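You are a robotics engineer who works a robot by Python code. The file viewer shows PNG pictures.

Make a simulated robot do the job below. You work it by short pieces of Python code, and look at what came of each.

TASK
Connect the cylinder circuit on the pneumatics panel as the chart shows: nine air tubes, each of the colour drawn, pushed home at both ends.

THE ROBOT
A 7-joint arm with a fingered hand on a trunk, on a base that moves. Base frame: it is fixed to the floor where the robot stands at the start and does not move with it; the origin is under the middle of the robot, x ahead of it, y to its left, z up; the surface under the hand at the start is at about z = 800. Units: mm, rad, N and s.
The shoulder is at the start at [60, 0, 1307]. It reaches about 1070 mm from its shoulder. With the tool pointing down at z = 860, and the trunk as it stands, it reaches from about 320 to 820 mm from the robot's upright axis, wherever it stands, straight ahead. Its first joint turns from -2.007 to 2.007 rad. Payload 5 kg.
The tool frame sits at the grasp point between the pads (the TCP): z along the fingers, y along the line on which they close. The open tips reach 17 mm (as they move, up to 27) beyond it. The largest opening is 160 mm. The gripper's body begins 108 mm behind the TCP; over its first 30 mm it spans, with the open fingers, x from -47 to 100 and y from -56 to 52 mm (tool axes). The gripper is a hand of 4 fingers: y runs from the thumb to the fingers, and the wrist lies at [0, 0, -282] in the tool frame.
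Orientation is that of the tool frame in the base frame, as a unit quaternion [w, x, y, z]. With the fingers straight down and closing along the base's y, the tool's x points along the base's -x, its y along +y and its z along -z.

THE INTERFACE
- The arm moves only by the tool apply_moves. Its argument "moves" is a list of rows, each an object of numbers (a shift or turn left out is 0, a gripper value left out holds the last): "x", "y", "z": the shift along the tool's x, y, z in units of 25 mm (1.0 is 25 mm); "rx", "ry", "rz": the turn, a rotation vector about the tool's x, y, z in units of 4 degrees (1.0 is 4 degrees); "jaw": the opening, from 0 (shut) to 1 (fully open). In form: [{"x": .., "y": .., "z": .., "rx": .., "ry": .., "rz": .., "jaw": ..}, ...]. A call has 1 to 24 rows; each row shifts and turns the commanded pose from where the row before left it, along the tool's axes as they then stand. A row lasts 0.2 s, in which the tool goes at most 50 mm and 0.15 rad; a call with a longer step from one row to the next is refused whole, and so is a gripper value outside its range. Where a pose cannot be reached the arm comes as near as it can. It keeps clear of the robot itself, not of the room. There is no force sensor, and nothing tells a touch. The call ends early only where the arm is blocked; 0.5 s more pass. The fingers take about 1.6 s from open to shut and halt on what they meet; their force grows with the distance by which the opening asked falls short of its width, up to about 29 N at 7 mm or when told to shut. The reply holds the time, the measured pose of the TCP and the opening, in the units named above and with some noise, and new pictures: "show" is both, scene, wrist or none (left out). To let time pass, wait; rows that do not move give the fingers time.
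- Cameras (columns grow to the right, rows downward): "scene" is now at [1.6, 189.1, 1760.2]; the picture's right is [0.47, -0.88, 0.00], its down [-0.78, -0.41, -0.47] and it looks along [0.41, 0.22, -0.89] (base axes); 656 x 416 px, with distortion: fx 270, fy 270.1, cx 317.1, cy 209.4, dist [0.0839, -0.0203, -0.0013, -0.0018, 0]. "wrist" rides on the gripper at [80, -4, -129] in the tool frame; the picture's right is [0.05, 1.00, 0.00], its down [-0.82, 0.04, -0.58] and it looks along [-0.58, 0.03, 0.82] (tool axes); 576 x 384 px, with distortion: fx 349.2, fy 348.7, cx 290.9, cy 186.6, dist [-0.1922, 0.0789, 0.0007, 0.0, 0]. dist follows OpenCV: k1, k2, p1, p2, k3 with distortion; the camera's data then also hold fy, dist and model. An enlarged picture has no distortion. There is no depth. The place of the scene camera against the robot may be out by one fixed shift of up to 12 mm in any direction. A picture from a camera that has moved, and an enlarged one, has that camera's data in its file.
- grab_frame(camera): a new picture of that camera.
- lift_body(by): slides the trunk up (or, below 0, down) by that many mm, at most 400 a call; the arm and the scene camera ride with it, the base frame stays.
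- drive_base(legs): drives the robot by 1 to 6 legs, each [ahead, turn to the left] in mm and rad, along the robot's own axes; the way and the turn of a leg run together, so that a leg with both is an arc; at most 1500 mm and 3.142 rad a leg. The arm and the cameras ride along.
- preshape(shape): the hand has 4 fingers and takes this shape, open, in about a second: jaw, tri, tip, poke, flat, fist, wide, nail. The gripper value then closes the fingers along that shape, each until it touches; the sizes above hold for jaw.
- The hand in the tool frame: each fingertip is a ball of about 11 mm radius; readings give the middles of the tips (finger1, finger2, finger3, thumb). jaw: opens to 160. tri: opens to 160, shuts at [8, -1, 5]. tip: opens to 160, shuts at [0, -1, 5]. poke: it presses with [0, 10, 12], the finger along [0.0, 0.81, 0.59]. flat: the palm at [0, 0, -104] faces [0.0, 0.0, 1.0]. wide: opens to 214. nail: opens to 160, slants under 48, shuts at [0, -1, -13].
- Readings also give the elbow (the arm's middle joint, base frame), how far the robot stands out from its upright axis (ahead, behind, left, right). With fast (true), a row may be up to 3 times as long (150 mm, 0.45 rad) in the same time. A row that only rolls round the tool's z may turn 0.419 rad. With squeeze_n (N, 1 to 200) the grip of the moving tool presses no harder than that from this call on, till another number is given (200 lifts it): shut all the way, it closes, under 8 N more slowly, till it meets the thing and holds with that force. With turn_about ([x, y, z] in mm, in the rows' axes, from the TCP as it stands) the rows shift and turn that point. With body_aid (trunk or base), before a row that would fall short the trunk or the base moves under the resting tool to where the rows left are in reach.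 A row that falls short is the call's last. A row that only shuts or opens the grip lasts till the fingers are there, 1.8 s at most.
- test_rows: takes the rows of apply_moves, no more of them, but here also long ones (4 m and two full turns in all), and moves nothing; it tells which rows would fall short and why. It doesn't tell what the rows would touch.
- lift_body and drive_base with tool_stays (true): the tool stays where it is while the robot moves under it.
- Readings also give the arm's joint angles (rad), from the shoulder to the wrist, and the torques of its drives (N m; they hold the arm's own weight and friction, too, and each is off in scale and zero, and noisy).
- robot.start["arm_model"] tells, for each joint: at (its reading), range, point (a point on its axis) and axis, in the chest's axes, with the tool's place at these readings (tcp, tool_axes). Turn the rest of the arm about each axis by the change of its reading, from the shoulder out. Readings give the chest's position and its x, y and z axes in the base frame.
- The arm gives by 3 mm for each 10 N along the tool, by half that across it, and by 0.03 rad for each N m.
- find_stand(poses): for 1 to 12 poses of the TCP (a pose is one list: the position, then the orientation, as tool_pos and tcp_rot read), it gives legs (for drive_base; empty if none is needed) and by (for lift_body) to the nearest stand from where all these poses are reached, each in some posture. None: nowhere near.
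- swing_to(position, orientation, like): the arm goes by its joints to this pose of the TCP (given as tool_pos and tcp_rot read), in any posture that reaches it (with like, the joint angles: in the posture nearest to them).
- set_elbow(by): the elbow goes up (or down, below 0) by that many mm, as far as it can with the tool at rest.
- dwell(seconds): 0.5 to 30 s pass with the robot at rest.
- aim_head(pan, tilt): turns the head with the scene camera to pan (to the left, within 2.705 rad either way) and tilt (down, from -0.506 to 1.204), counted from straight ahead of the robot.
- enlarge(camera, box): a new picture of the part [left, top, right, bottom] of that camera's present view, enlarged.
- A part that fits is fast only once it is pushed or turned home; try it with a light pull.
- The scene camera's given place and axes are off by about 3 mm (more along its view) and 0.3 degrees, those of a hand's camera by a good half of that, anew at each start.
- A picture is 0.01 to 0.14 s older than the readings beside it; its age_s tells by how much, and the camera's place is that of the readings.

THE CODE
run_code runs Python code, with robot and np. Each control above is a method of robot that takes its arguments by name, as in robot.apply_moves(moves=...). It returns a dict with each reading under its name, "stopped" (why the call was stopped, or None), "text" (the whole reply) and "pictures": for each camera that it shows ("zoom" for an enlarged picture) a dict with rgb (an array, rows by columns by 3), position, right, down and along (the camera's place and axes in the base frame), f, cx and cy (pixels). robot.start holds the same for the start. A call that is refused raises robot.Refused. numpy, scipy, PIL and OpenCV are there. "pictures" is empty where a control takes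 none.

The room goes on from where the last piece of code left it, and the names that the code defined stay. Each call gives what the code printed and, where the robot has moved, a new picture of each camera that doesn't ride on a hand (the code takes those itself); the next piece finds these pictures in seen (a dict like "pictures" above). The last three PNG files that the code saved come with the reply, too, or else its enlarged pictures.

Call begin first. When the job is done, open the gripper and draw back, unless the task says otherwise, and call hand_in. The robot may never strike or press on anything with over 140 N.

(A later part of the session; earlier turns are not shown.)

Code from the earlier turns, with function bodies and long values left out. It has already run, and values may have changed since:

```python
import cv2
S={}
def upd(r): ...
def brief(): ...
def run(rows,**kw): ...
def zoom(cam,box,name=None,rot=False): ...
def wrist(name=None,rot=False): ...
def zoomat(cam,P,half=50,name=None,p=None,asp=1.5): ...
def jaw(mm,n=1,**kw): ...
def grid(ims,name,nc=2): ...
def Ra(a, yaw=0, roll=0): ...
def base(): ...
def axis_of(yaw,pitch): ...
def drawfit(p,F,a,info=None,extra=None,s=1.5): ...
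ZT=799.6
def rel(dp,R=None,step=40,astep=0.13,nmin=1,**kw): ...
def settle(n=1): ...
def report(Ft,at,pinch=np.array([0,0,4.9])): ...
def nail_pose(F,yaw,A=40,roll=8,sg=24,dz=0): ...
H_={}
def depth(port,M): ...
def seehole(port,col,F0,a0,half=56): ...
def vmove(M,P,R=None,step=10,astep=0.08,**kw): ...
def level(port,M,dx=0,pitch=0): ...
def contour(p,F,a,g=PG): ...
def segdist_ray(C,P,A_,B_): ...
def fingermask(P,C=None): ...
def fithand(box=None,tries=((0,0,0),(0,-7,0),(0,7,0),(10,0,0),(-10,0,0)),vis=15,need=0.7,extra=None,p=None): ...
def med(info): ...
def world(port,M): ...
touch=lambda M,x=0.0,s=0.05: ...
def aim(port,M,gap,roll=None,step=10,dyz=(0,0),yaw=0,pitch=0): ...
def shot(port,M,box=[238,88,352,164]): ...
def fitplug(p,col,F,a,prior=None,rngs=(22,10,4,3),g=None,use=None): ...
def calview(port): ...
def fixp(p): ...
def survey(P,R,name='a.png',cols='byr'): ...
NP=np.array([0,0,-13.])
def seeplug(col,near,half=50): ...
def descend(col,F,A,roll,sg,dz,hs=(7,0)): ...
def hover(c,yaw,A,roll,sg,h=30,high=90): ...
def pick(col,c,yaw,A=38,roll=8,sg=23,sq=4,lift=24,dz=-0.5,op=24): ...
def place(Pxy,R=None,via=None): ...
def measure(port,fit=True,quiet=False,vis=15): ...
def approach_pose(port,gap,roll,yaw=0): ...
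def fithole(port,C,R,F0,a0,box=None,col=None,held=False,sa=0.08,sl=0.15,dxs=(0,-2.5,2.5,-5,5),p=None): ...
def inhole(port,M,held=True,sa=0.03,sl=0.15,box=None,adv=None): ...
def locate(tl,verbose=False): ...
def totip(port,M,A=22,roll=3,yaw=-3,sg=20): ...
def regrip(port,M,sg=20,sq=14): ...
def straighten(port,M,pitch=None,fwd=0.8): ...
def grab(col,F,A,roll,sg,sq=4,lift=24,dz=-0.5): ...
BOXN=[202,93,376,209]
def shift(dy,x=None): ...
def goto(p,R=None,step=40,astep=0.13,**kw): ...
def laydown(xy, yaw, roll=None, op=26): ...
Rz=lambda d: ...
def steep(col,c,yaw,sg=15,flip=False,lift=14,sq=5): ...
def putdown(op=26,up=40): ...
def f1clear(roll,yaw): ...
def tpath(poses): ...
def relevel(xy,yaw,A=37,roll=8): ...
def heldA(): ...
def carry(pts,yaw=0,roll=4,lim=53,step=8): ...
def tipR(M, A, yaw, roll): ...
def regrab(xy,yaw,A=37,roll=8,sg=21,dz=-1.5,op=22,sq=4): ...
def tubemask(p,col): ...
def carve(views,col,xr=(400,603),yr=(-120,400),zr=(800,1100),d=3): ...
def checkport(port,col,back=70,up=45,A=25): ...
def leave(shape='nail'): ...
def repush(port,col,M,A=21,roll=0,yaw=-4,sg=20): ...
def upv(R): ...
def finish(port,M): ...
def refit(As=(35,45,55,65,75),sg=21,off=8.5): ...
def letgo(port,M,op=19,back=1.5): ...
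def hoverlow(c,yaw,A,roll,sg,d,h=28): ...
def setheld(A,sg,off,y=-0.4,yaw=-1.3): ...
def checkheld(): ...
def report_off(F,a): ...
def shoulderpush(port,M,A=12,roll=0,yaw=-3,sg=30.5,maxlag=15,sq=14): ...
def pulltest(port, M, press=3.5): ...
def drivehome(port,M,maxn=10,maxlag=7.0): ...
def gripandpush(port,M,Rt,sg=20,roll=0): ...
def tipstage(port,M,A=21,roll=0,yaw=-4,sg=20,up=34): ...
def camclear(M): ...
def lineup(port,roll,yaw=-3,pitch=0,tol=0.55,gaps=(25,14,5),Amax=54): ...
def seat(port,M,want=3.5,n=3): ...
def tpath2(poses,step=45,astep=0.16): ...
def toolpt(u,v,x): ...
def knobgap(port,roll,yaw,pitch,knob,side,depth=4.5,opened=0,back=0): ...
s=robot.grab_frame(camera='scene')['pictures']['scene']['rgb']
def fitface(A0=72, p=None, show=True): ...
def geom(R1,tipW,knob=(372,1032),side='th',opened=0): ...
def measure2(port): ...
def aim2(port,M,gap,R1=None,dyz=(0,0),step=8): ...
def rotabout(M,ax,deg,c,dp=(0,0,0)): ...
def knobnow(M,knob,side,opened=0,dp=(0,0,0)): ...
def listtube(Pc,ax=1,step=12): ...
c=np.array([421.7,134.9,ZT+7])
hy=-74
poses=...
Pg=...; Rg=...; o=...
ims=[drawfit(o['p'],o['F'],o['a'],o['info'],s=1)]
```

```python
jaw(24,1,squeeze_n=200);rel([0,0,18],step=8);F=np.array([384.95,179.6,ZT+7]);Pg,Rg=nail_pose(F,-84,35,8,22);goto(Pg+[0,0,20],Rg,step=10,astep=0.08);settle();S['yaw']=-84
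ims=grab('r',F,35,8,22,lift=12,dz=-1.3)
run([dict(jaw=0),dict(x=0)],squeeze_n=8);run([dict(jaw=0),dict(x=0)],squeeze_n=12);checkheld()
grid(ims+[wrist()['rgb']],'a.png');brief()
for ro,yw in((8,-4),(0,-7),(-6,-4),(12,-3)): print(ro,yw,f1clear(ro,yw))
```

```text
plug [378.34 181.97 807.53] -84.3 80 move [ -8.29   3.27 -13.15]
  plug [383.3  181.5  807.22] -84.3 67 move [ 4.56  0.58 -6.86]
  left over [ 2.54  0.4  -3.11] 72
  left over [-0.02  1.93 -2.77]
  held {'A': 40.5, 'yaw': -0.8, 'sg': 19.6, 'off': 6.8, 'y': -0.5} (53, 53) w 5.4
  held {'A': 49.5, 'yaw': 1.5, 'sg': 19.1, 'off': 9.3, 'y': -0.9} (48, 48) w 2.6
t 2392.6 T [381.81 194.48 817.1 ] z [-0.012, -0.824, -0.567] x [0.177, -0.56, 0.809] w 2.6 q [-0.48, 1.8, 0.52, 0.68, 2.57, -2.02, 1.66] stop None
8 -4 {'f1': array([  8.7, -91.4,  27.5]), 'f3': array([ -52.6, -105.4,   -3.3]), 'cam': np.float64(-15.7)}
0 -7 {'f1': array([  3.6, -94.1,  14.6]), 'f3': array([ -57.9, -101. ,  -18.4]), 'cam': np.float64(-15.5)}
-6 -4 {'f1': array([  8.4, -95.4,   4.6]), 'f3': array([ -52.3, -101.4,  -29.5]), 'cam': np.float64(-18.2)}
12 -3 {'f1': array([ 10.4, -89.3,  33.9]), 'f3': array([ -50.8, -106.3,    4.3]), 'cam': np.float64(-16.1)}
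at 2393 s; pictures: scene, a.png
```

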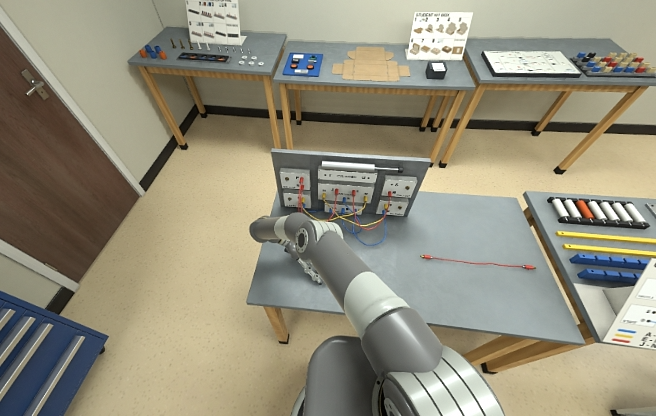

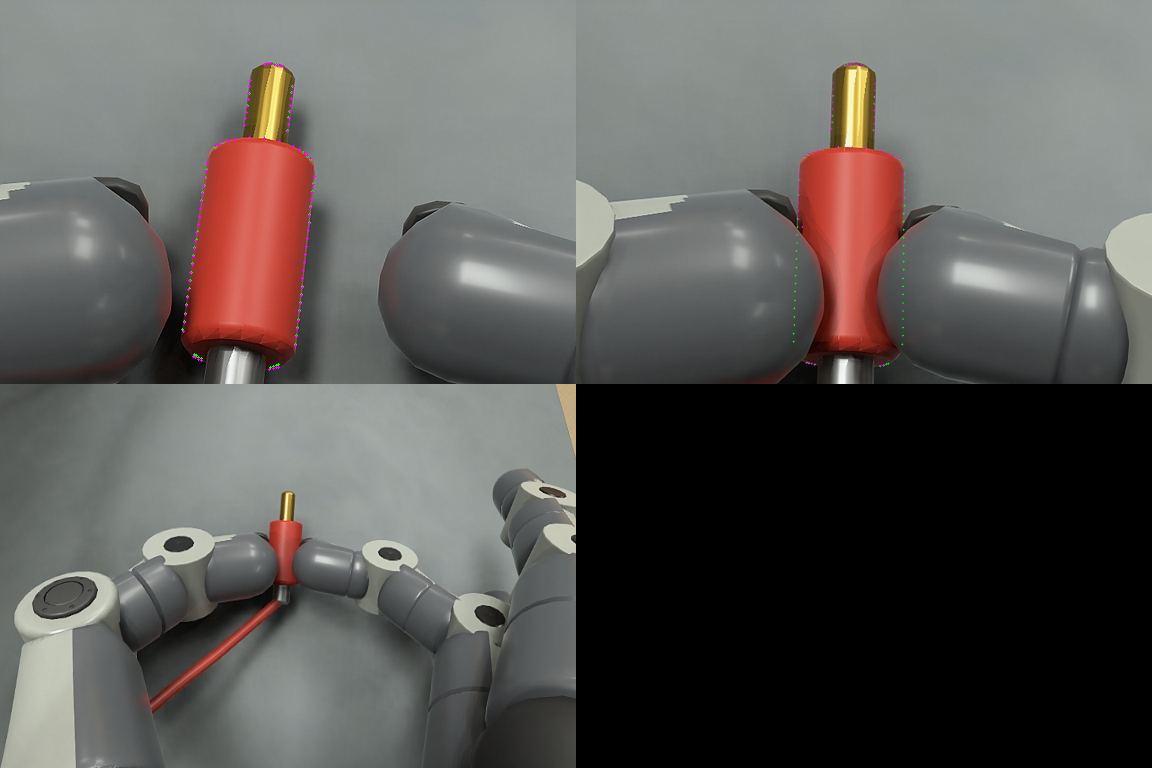

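```python
path=[(np.array([385,225,850.]),Ra(35,-70,8)),(np.array([378,290,890.]),Ra(35,-50,6)),(np.array([365,325,950.]),Ra(35,-40,4)),(np.array([365,315,1050.]),Ra(35,-35,4)),(np.array([385,200,1095.]),Ra(35,-25,4)),(np.array([470,80,1095.]),Ra(40,-10,6)),(np.array([545,48,1065.]),Ra(45,-4,8))]
r=tpath2(path)
```

```text
19 every row is in reach
at 2393 s; pictures: scene
```

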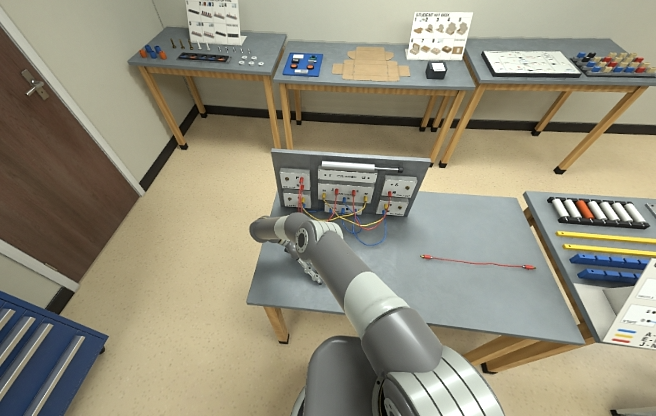

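```python
ims=[]
for P,R in path[:4]:
    goto(P,R,step=12,astep=0.08);print(P,end='');checkheld();ims.append(wrist()['rgb'])
    if heldA()>60: break
s=zoomat('scene',np.array([470,270,950.]),60)['rgb'];grid(ims+[s],'a.png');brief()
```

```text
[385. 225. 850.]  held {'A': 50.3, 'yaw': 1.7, 'sg': 19.4, 'off': 9.9, 'y': -1.0} (48, 48) w 1.6
Traceback (most recent call last):
  File "code241", line 3, in <module>
    goto(P,R,step=12,astep=0.08);print(P,end='');checkheld();ims.append(wrist()['rgb'])
                                                 ~~~~~~~~~^^
  File "code166", line 10, in checkheld
    if rp['off']>14 or S['r']['width']<2 or H_['n'][0]<0.5*H_['n'][1]: grid([cv2.resize(H_['img'],(576,384)),wrist()['rgb']],'a.png');raise RuntimeError('not held')
                                                                                                                                      ^^^^^^^^^^^^^^^^^^^^^^^^^^^^^^
RuntimeError: not held
at 2394 s; pictures: scene, a.png
```

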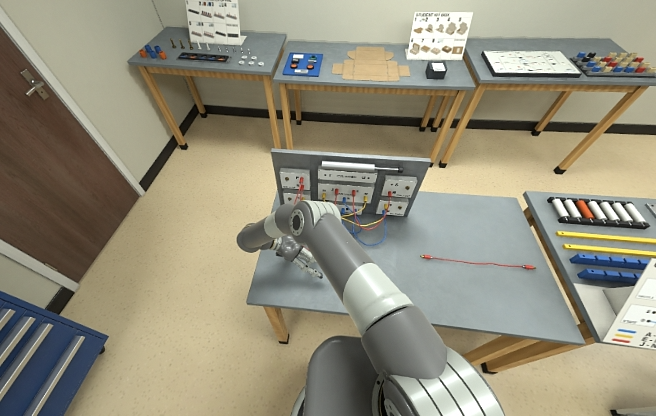

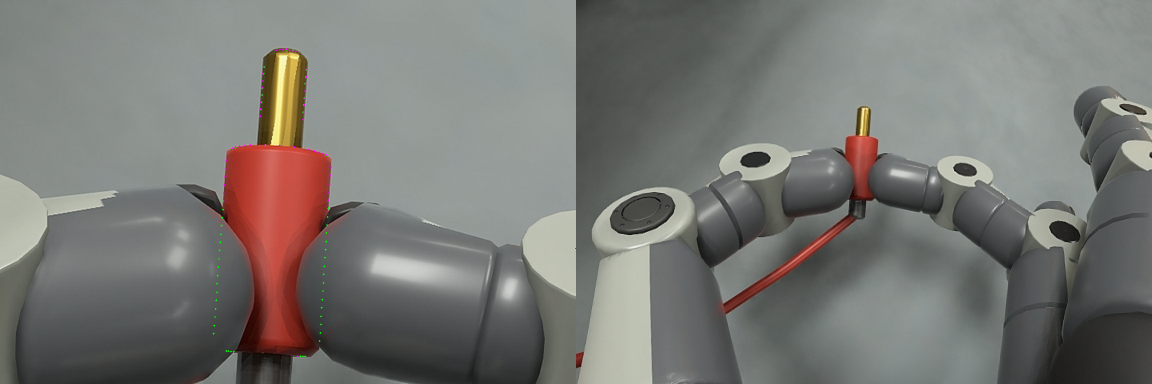

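```python
R=Ra(40,-68,8);low=min((R@np.array([x_,y_,-0.7]))[2] for x_ in(-5,5) for y_ in(-12,12))
goto([408,272,ZT-low+20],R,step=10,astep=0.08);fithand();print(report(H_['F'],H_['a'],NP),S['r']['width'])
rel([0,0,ZT-low+2.5-S['p'][2]],step=5);settle();jaw(26,2,squeeze_n=200);rel([0,0,16],step=8);settle()
S['yaw']=-75;o=seeplug('r',np.array([408,272,ZT+7.]),half=56);print(o['F'],o['yaw'],o['info']['n']);brief()
grid([drawfit(o['p'],o['F'],o['a'],o['info'],s=1),wrist()['rgb'],zoomat('scene',np.array([470,270,900.]),60)['rgb']],'a.png')
```

```text
{'A': 50.5, 'yaw': 1.6, 'sg': 19.4, 'off': 10.0, 'y': -1.0} 1.6
[417.33 267.36 807.28] -75.9984200610815 66
t 2399.4 T [409.11 272.96 823.6 ] z [0.206, -0.745, -0.635] x [0.342, -0.553, 0.76] w 26.2 q [-0.56, 1.77, 0.56, 0.69, 2.37, -1.87, 1.45] stop None
at 2399 s; pictures: scene, a.png
```

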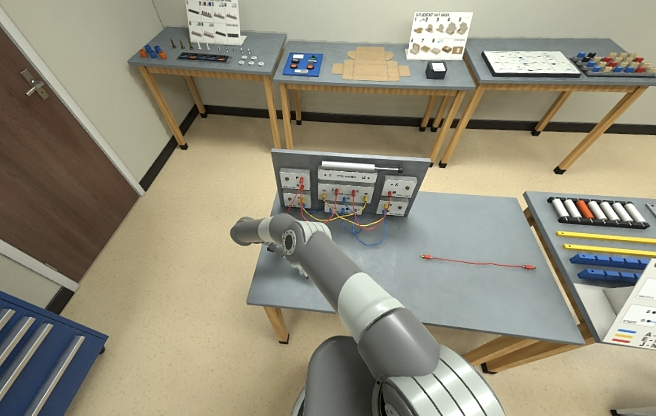

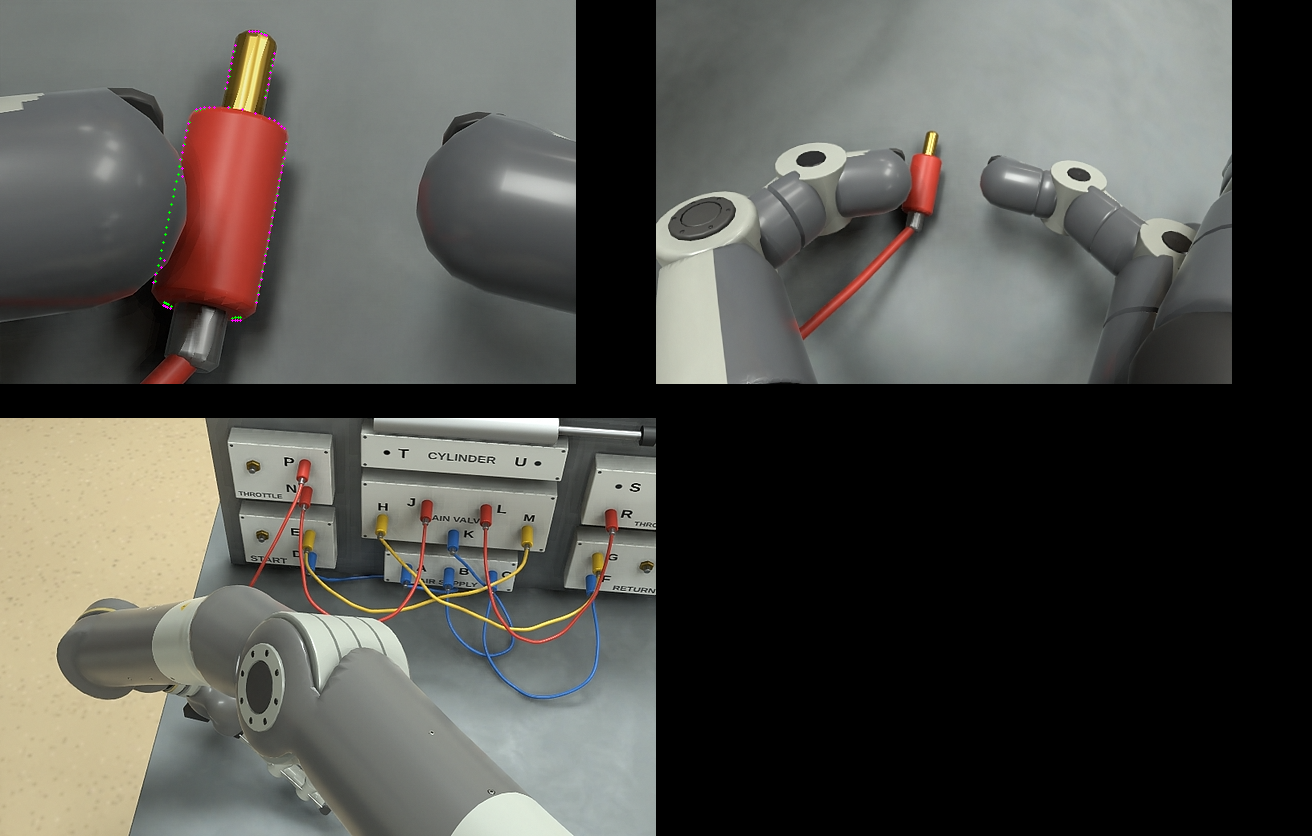

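```python
F=o['F'];Pg,Rg=nail_pose(F,o['yaw'],35,8,22);goto(Pg+[0,0,19],Rg,step=10,astep=0.08);settle();S['yaw']=o['yaw'];jaw(22,1)
ims=grab('r',F,35,8,22,lift=12,dz=-1.8)
run([dict(jaw=0),dict(x=0)],squeeze_n=8);checkheld()
grid(ims+[wrist()['rgb']],'a.png');brief()
```

```text
t 2400.3 T [412.04 274.05 823.9 ] z [0.174, -0.772, -0.611] x [0.306, -0.548, 0.779] w 26.2 q [-0.62, 1.86, 0.58, 0.48, 2.44, -1.97, 1.42] stop None
Traceback (most recent call last):
  File "code243", line 1, in <module>
    F=o['F'];Pg,Rg=nail_pose(F,o['yaw'],35,8,22);goto(Pg+[0,0,19],Rg,step=10,astep=0.08);settle();S['yaw']=o['yaw'];jaw(22,1)
                                                 ~~~~^^^^^^^^^^^^^^^^^^^^^^^^^^^^^^^^^^^
  File "code98", line 7, in goto
    if e>9 or ea>0.06: brief();raise RuntimeError('fell short by %.1f mm %.2f rad'%(e,ea))
                               ^^^^^^^^^^^^^^^^^^^^^^^^^^^^^^^^^^^^^^^^^^^^^^^^^^^^^^^^^^^
RuntimeError: fell short by 4.4 mm 0.10 rad
at 2400 s; pictures: scene
```

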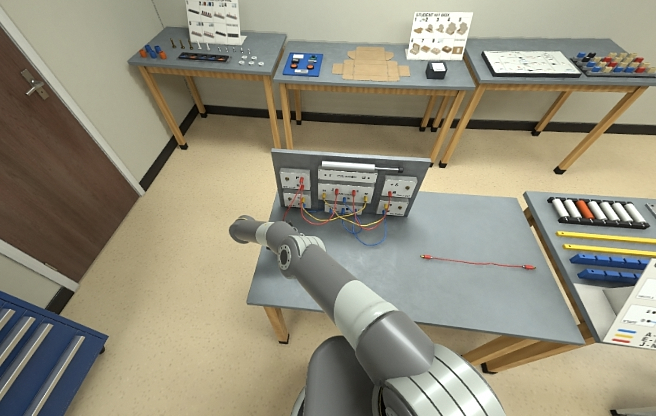

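```python
r=upd(robot.lift_body(by=-80,tool_stays=True));brief()
o=seeplug('r',np.array([414,280,ZT+7.]),half=56);F=o['F'];print(F,o['yaw'])
Pg,Rg=nail_pose(F,o['yaw'],35,8,22);r=tpath2([(Pg+[0,0,19],Rg),(Pg,Rg)]);assert 'would fall short' not in r
goto(Pg+[0,0,19],Rg,step=10,astep=0.08);settle();S['yaw']=o['yaw'];jaw(22,1)
ims=grab('r',F,35,8,22,lift=12,dz=-1.8)
run([dict(jaw=0),dict(x=0)],squeeze_n=8);checkheld()
grid(ims+[wrist()['rgb']],'a.png');brief()
```

```text
t 2402.2 T [411.33 274.31 823.6 ] z [0.175, -0.771, -0.612] x [0.305, -0.548, 0.779] w 26.2 q [-0.51, 1.62, 0.61, 0.85, 2.46, -2.02, 1.57] stop None
[419.3  266.64 807.33] -76.61937735132838
2 every row is in reach
  plug [421.5  268.56 807.11] -77.0 70 move [  1.45   3.13 -13.32]
  plug [419.66 268.03 807.46] -77.0 80 move [-1.62  0.07 -6.63]
  left over [-1.51 -0.3  -3.16] 79
  held {'A': 36.4, 'yaw': -1.3, 'sg': 21.9, 'off': 6.8, 'y': 0.1} (50, 50) w 5.3
  held {'A': 36.4, 'yaw': -1.3, 'sg': 21.9, 'off': 6.7, 'y': 0.1} (50, 50) w 5.2
t 2411.2 T [415.46 279.62 817.1 ] z [0.106, -0.815, -0.57] x [0.247, -0.533, 0.809] w 5.2 q [-0.61, 1.78, 0.65, 0.46, 2.55, -2.23, 1.57] stop None
at 2411 s; pictures: scene, a.png
```

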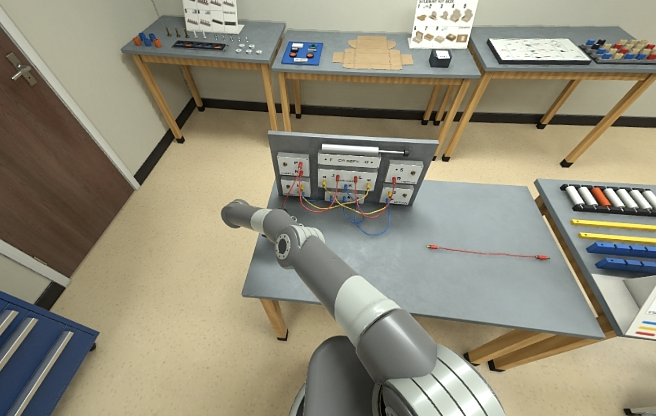

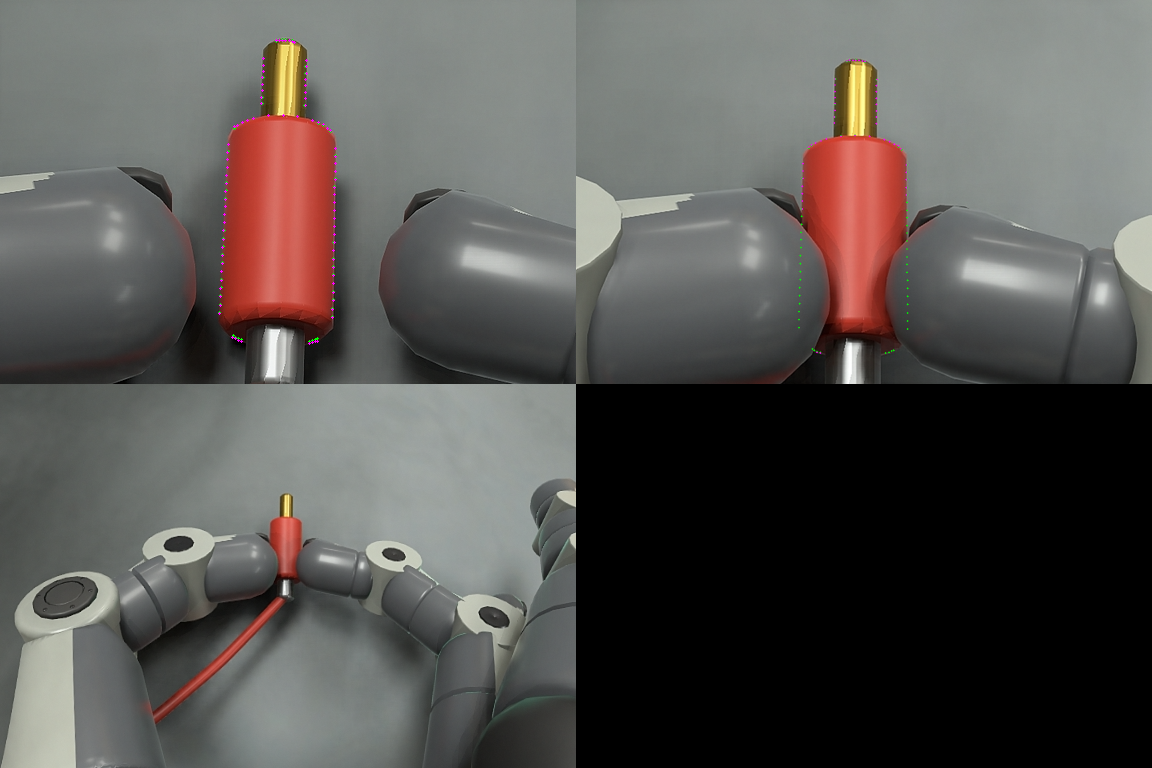

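```python
path=[(np.array([392,282,850.]),Ra(33,-62,7)),(np.array([362,292,930.]),Ra(30,-50,5)),(np.array([352,280,1040.]),Ra(28,-42,4)),(np.array([385,190,1095.]),Ra(28,-30,4)),(np.array([470,90,1095.]),Ra(32,-14,6)),(np.array([545,48,1065.]),Ra(37,-4,8))]
r=tpath2(path);assert 'would fall short' not in r
ims=[]
for k,(P,R) in enumerate(path[:4]):
    goto(P,R,step=12,astep=0.08)
    if k==0: run([dict(jaw=0),dict(x=0)],squeeze_n=11)
    print(P,end='');checkheld();ims.append(wrist()['rgb'])
    if heldA()>52: break
s=zoomat('scene',np.array([480,230,1000.]),70)['rgb'];grid(ims+[s],'a.png');brief()
```

```text
16 every row is in reach
[392. 282. 850.]  held {'A': 37.0, 'yaw': -1.4, 'sg': 21.9, 'off': 7.0, 'y': -0.1} (50, 52) w 4.9
[362. 292. 930.]  held {'A': 36.9, 'yaw': -1.4, 'sg': 21.9, 'off': 7.1, 'y': -0.1} (50, 51) w 4.9
[ 352.  280. 1040.]  held {'A': 37.5, 'yaw': -1.5, 'sg': 21.7, 'off': 6.8, 'y': -0.1} (50, 51) w 4.8
[ 385.  190. 1095.]  held {'A': 38.1, 'yaw': -1.5, 'sg': 21.8, 'off': 7.1, 'y': -0.1} (44, 51) w 4.8
t 2421.7 T [ 385.93  191.86 1094.8 ] z [0.747, -0.473, -0.468] x [0.436, -0.184, 0.881] w 4.8 q [-0.08, 0.82, 0.84, 2.15, 1.95, -1.9, 1.6] stop None
at 2422 s; pictures: scene, a.png
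```

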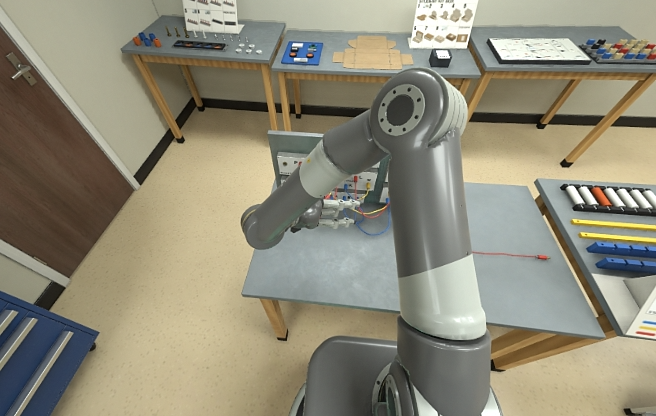

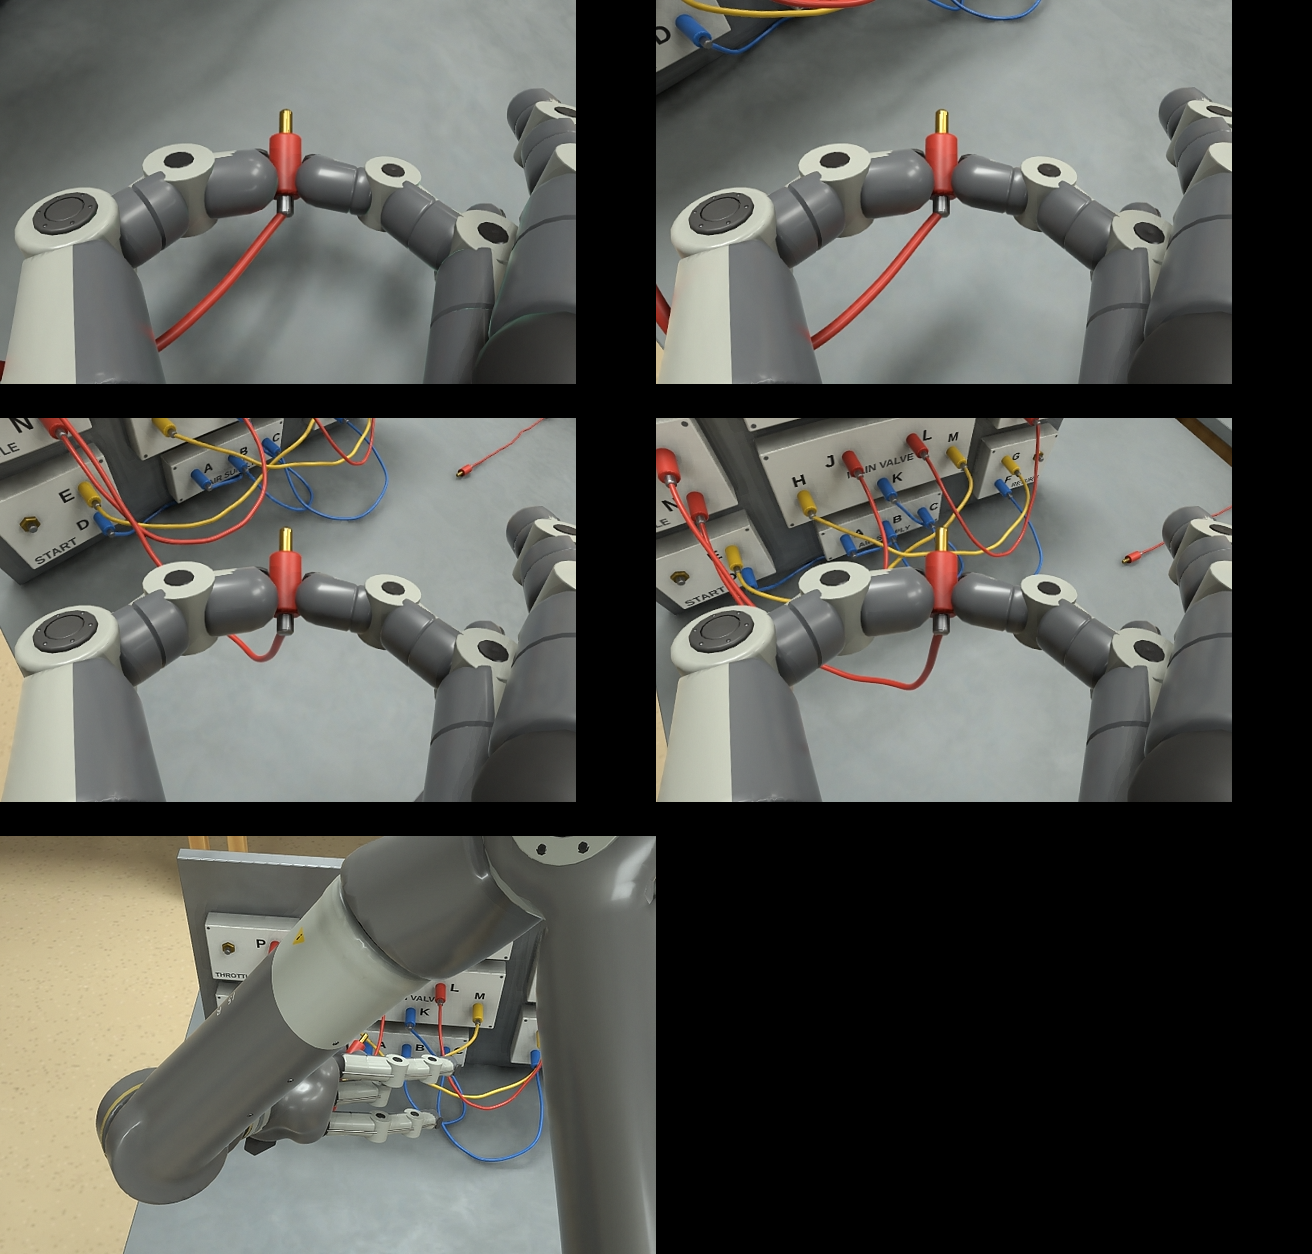

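```python
ims=[cv2.resize(zoom('wrist',[0,0,200,200])['rgb'],(576,384))]
goto([420,135,1100],Ra(30,-20,5),step=10,astep=0.06);checkheld();ims.append(wrist()['rgb'])
r=upd(robot.set_elbow(by=-140));brief();checkheld()
ims.append(zoomat('scene',np.array([500,230,1000.]),70)['rgb']);grid(ims,'a.png')
```

```text
held {'A': 38.8, 'yaw': -1.7, 'sg': 21.8, 'off': 7.4, 'y': -0.1} (45, 51) w 4.8
t 2425.4 T [ 418.16  135.38 1100.9 ] z [0.801, -0.338, -0.494] x [0.492, -0.098, 0.865] w 4.4 q [0.49, 1.19, 1.28, 2.31, 1.64, -2.23, 1.4] stop None
  held {'A': 39.7, 'yaw': -1.9, 'sg': 21.8, 'off': 7.9, 'y': -0.1} (43, 51) w 4.4
at 2425 s; pictures: scene, a.png
```

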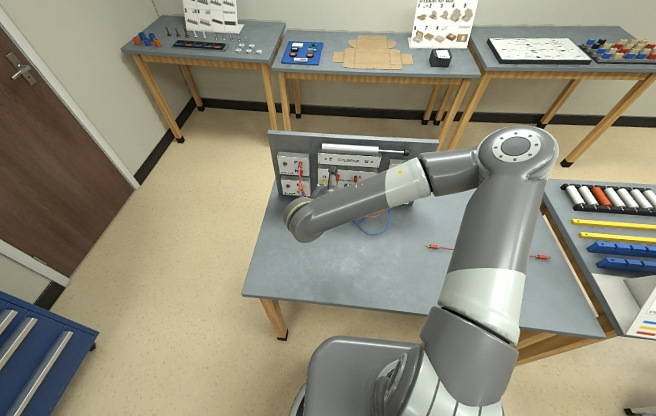

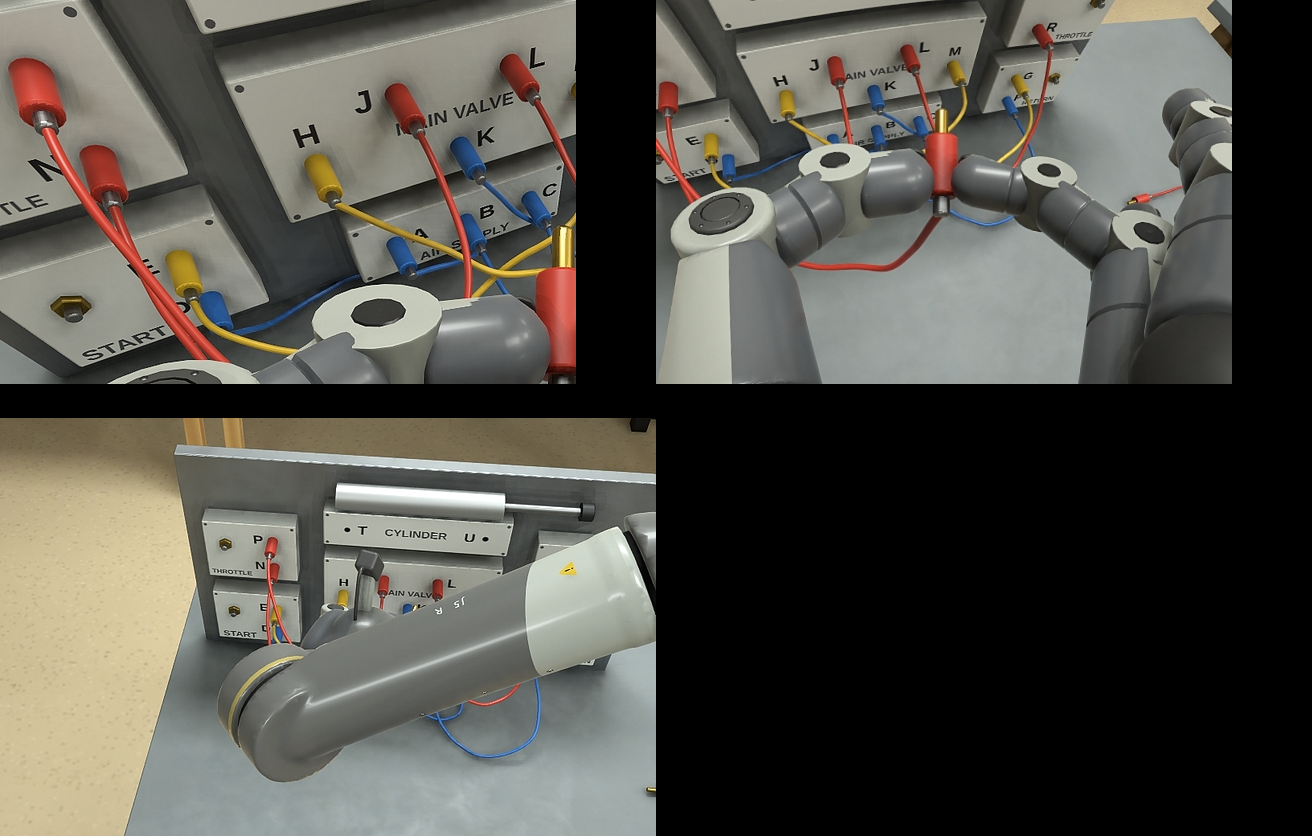

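```python
print(f1clear(6,-4),f1clear(8,-3))
P1,R1=approach_pose('U',38,6,-4);r=tpath2([(np.array([470,85,1090.]),Ra(34,-12,6)),(P1,R1),(P1+[42,0,0],R1),(P1+[50,0,0],Ra(20,-4,6))]);assert 'would fall short' not in r
goto([470,85,1090],Ra(34,-12,6),step=12,astep=0.06);checkheld()
P1,R1=approach_pose('U',38,6,-4);goto(P1,R1,step=10,astep=0.06);checkheld()
M=lineup('U',6,-4,2,Amax=56)
grid([cv2.resize(H_['img'],(576,384)),wrist()['rgb']],'a.png');brief()
```

```text
{'f1': array([ -2.4, -93.8,  30.3]), 'f3': array([-51.8, -94.9, -15.6]), 'cam': np.float64(-40.3)} {'f1': array([ -0.7, -92.9,  33.6]), 'f3': array([-50.2, -96.3, -12.1]), 'cam': np.float64(-40.9)}
8 every row is in reach
  held {'A': 38.8, 'yaw': -2.6, 'sg': 21.8, 'off': 7.5, 'y': 0.1} (40, 52) w 4.3
  held {'A': 40.8, 'yaw': -2.1, 'sg': 21.5, 'off': 7.7, 'y': -0.2} (44, 51) w 4.3
  t2429.7 tip-port [-40.49  -1.12   3.36] yaw/pitch [-4.5  2.1] marks 40 0.07 | hand [40.8, -2.1, 21.5, 7.7, -0.2] (44, 51) w 4.3 tq4 -0.72
  t2430.8 tip-port [-24.     0.37  -1.62] yaw/pitch [-3.7  2.7] marks 32 0.07 | hand [41.6, -2.4, 21.9, 9.1, -0.0] (46, 51) w 4.3 tq4 -0.45
  t2431.9 tip-port [-15.62   0.12   1.79] yaw/pitch [-3.5  1.6] marks 29 0.07 | hand [41.6, -2.6, 21.4, 7.9, 0.0] (51, 52) w 4.3 tq4 -0.88
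  t2432.7 tip-port [-4.69 -0.19 -1.25] yaw/pitch [-4.2  2.6] marks 23 0.07 | hand [42.0, -2.4, 21.9, 9.3, -0.1] (49, 51) w 4.3 tq4 -1.36
  t2433.1 tip-port [-2.27 -0.74  0.36] yaw/pitch [-4.3  2.4] marks 24 0.08 | hand [41.9, -2.3, 21.8, 9.1, -0.1] (49, 51) w 4.3 tq4 -1.11
  t2433.6 tip-port [-2.39  0.52  0.26] yaw/pitch [-4.3  2.4] marks 24 0.07 | hand [41.9, -2.3, 21.8, 9.1, -0.1] (49, 51) w 4.3 tq4 -1.29
  t2434.1 tip-port [-3.24  0.36 -0.89] yaw/pitch [-4.2  2.6] marks 24 0.07 | hand [42.0, -2.4, 21.8, 9.2, -0.1] (49, 51) w 4.3 tq4 -0.75
  t2434.6 tip-port [-2.06 -0.77 -0.08] yaw/pitch [-4.3  2.4] marks 24 0.08 | hand [41.8, -2.3, 21.8, 9.0, -0.1] (49, 51) w 4.3 tq4 -1.0
  t2435.1 tip-port [-3.07  0.21 -0.22] yaw/pitch [-4.2  2.7] marks 22 0.08 | hand [42.1, -2.3, 21.8, 9.2, -0.1] (49, 51) w 4.3 tq4 -0.89
  f1 [ 583.03  -51.3  1096.1 ] camera gap 45.3
t 2435.1 T [ 576.88   46.17 1062.7 ] z [0.762, -0.154, -0.629] x [0.636, -0.0, 0.771] w 4.3 q [0.83, 1.45, 1.39, 1.99, 1.14, -1.52, 0.36] stop None
at 2435 s; pictures: scene, a.png
```

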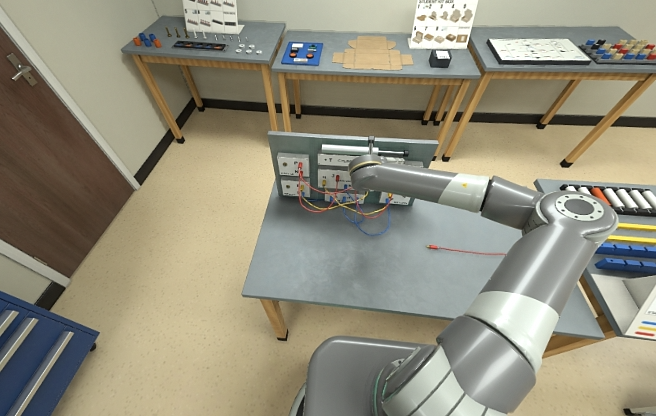

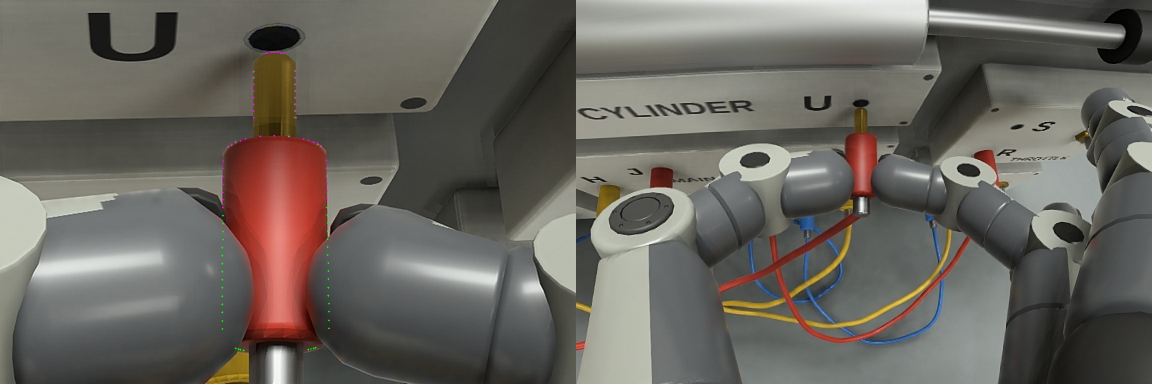

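```python
M['e'][2]+=0.4
M,ims=seat('U',M,want=3.4);grid(ims+[wrist()['rgb']],'a.png')
```

```text
t2436.0 depth 2.3 hand moved [ 5.41 -0.5   0.42] off [0.13 0.03] yaw/pitch [-3.7  3. ] marks 22 | [42.5, -2.7, 21.6, 9.5, -0.1] 33 13 w 4.3 tq4 -1.4
  t2436.6 depth 3.5 hand moved [ 1.74  0.5  -0.04] off [0.25 0.01] yaw/pitch [-4.7  3.4] marks 18 | [42.8, -1.7, 21.1, 9.6, -0.1] 29 13 w 4.4 tq4 -2.14
at 2437 s; pictures: scene, a.png
```

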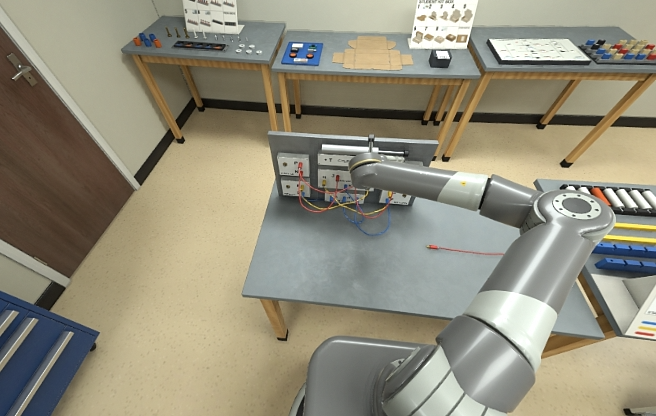

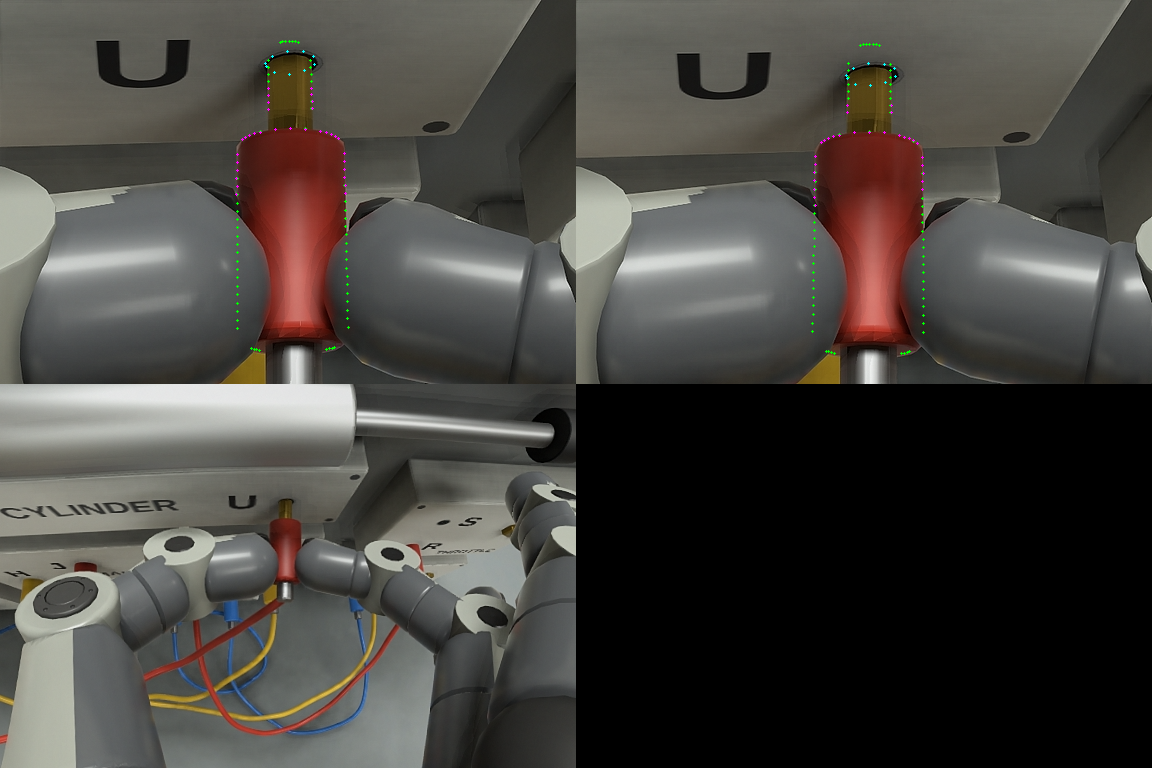

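```python
M=letgo('U',M,back=1.5);ims=[M['img']]
assert M['d']>2.2 and M['info']['n']>35
M=tipstage('U',M,A=20,roll=-4,yaw=-4);brief()
```

```text
t2439.0 depth 2.9 hand moved [-0.8  -0.01 -0.99] off [0.31 0.11] yaw/pitch [-4.9  5.9] marks 17 | [45.2, -1.3, 21.0, 9.9, -0.4] 57 13 w 17.9 tq4 -1.06
  t2448.6 depth 2.9 hand moved [-2.25 -0.19  3.16] off [0.24 0.9 ] yaw/pitch [-5.   8.6] marks 11 | [19.6, -3.7, 26.1, 28.1, -0.2] 68 13 w 25.3 tq4 1.75
  t2450.1 depth 2.7 hand moved [  9.39   0.08 -26.35] off [0.23 1.01] yaw/pitch [-4.9  8.5] marks 20 | [19.5, -3.7, 20.6, 0.5, -1.3] 66 12 w 25.3 tq4 2.4
  t2450.9 depth 2.6 hand moved [ 0.82  2.08 -0.03] off [0.26 0.99] yaw/pitch [-4.8  8.3] marks 21 | [19.3, -4.4, 20.0, 0.1, 0.8] 66 13 w 25.3 tq4 2.14
  t2453.2 depth 4.0 hand moved [ 0.09  0.06 -0.01] off [0.17 0.34] yaw/pitch [-3.3 11.4] marks 19 | [22.3, -6.1, 21.0, 2.3, 1.9] 35 13 w 7.3 tq4 2.19
  t2454.7 depth 5.1 hand moved [0.59 0.11 0.57] off [0.06 0.17] yaw/pitch [0.1 2. ] marks 20 | [22.0, -6.1, 21.5, 2.8, 2.2] 28 12 w 7.5 tq4 0.14
  f1 centre at home [ 581.2  -52.9 1089.2]
  t2455.3 depth 6.5 hand moved [ 1.3  -0.05  0.21] off [0.   0.07] yaw/pitch [0.2 3.1] marks 20 | [23.2, -6.2, 21.5, 3.6, 2.3] 24 13 w 7.5 tq4 -0.83
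  t2456.0 depth 9.1 hand moved [ 3.12  0.42 -0.83] off [0.08 0.07] yaw/pitch [-0.6  4. ] marks 19 | [24.2, -5.6, 21.1, 3.1, 2.3] 26 13 w 7.5 tq4 -1.79
  t2456.4 depth 9.5 hand moved [ 0.51 -0.2   0.08] off [-0.02  0.05] yaw/pitch [-0.6  4.4] marks 19 | [24.5, -5.5, 20.9, 3.3, 2.2] 25 13 w 7.5 tq4 -3.04
  t2456.9 depth 10.2 hand moved [ 1.31  0.37 -0.13] off [0.02 0.04] yaw/pitch [-1.3  4.2] marks 19 | [24.4, -4.9, 20.4, 3.0, 2.2] 28 13 w 7.4 tq4 -4.0
  t2457.4 depth 11.2 hand moved [ 1.57  0.12 -0.22] off [0.04 0.03] yaw/pitch [-1.1  4.2] marks 17 | [24.5, -5.0, 19.8, 2.6, 2.4] 26 13 w 7.9 tq4 -4.93
  resists, lag 7.2
  t2460.0 depth 10.0 hand moved [ 1.4   0.09 -0.2 ] off [0.16 0.81] yaw/pitch [-0.4  2.2] marks 17 | [22.3, -5.6, 17.3, 0.9, 2.5] 64 13 w 22.3 tq4 0.66
  t2462.0 depth 9.9 hand moved [-13.42  -3.78  -1.76] off [0.1 0.9] yaw/pitch [-0.7  2.4] marks 14 | [15.4, -2.7, 30.4, 0.5, -1.3] 63 12 w 23.2 tq4 1.42
  t2462.8 depth 9.9 hand moved [0.01 1.57 0.01] off [0.13 0.91] yaw/pitch [-0.6  2.5] marks 14 | [15.0, -2.7, 30.4, 0.5, 0.3] 64 13 w 23.2 tq4 1.57
  t2465.2 depth 10.3 hand moved [-0.72  0.03 -0.03] off [-0.03  0.18] yaw/pitch [ 0.4 -0. ] marks 14 | [12.5, -3.5, 31.5, 0.4, 1.0] 39 11 w 4.6 tq4 0.96
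  f1 centre at home [ 563.   -67.9 1089. ]
  t2465.9 depth 10.3 hand moved [ 0.18  0.12 -0.02] off [-0.02  0.09] yaw/pitch [ 0.3 -0.7] marks 13 | [11.7, -3.4, 31.3, 0.8, 1.0] 39 11 w 4.6 tq4 0.34
  t2466.5 depth 10.5 hand moved [0.67 0.16 0.57] off [-0.01  0.11] yaw/pitch [ 0.1 -1.9] marks 13 | [10.6, -3.1, 30.8, 0.9, 1.0] 37 10 w 4.6 tq4 -2.09
  t2467.4 depth 13.1 hand moved [ 2.74  0.34 -0.18] off [0.05 0.09] yaw/pitch [-0.5 -2.4] marks 13 | [10.2, -2.5, 30.7, 1.2, 1.0] 38 10 w 5.1 tq4 -1.65
  t2468.3 depth 14.4 hand moved [ 1.58  0.08 -0.35] off [0.04 0.06] yaw/pitch [-0.4 -2.4] marks 13 | [10.2, -2.5, 30.4, 1.5, 1.1] 38 10 w 5.2 tq4 -2.1
  t2470.5 depth 14.2 hand moved [-0.38 -1.06 -0.14] off [0.05 0.42] yaw/pitch [-0.1  3.2] marks 14 | [15.6, -3.3, 30.6, 1.0, 0.4] 64 13 w 22.5 tq4 1.71
  t2473.7 depth 14.5 hand moved [ 0.28  0.75 -0.  ] off [-0.11  0.09] yaw/pitch [0.8 2.4] marks 13 | [14.9, -4.1, 30.6, 0.8, 1.7] 37 11 w 4.2 tq4 -2.58
  t2478.7 depth 14.7 hand moved [9.78 0.76 1.01] off [-0.05  0.04] yaw/pitch [2.5 5.2] marks 12 | [17.4, -5.9, 20.8, 2.4, 2.9] 25 13 w 8.6 tq4 1.05
  t2479.4 depth 14.7 hand moved [-0.74 -0.41 -0.14] off [-0.07  0.03] yaw/pitch [3.9 6.8] marks 12 | [18.8, -7.4, 21.5, 2.9, 3.1] 26 12 w 8.2 tq4 2.36
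  t2482.9 depth 14.1 hand moved [-10.47  -2.53  22.91] off [-0.14  0.18] yaw/pitch [1.6 4.2] marks 11 | [16.5, -5.0, 29.9, 25.5, 1.6] 64 13 w 22.4 tq4 0.86
U HOME ['D', 'A', 'B', 'K', 'C', 'F', 'M', 'E', 'G', 'H', 'N', 'J', 'L', 'R', 'P', 'U']
t 2482.9 T [ 568.53   44.26 1087.4 ] z [0.975, -0.04, -0.218] x [0.215, -0.08, 0.973] w 22.4 q [0.95, 1.53, 1.21, 2.15, 0.38, -1.47, 0.77] stop None
at 2483 s; pictures: scene, a.png, c.png
```

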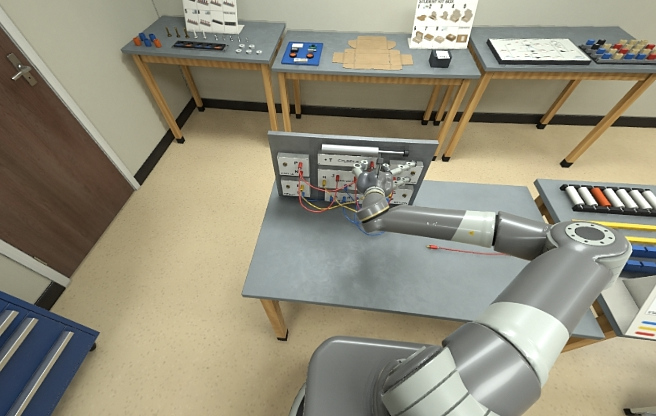

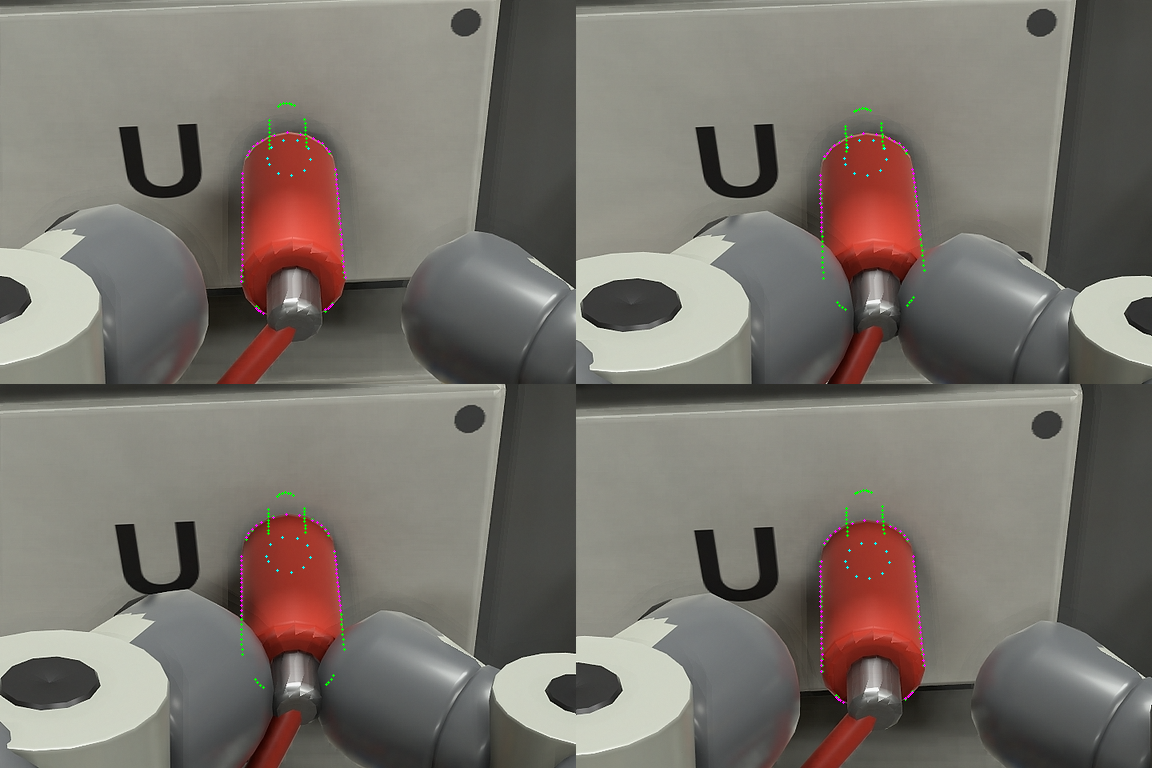

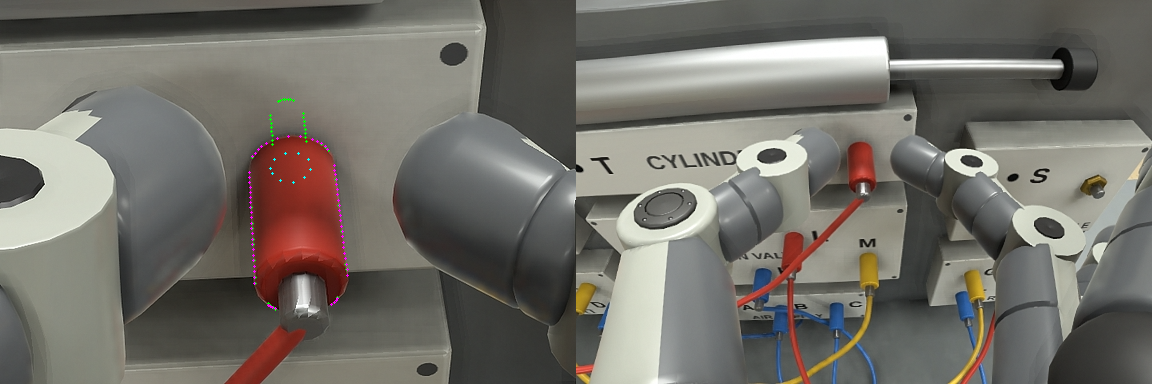

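```python
leave();goto([420,30,1120],Ra(35,0),step=25);jaw(40,1,squeeze_n=200)
V=[fixp(wrist())];goto([360,0,1080],Ra(55,0),step=25)
r=upd(robot.lift_body(by=80,tool_stays=True));brief();print(base(),S['r'].get('chest'))
grid([V[0]['rgb'],zoomat('scene',np.array([530,130,980.]),80)['rgb']],'a.png')
```

```text
t 2493.8 T [ 359.71   -0.22 1080.3 ] z [0.573, -0.005, -0.82] x [0.82, -0.002, 0.573] w 39.3 q [1.24, 1.27, 1.31, 2.5, 1.23, -1.26, 0.33] stop None
[-180.05    1.73    0.03] None
at 2494 s; pictures: scene, a.png
```

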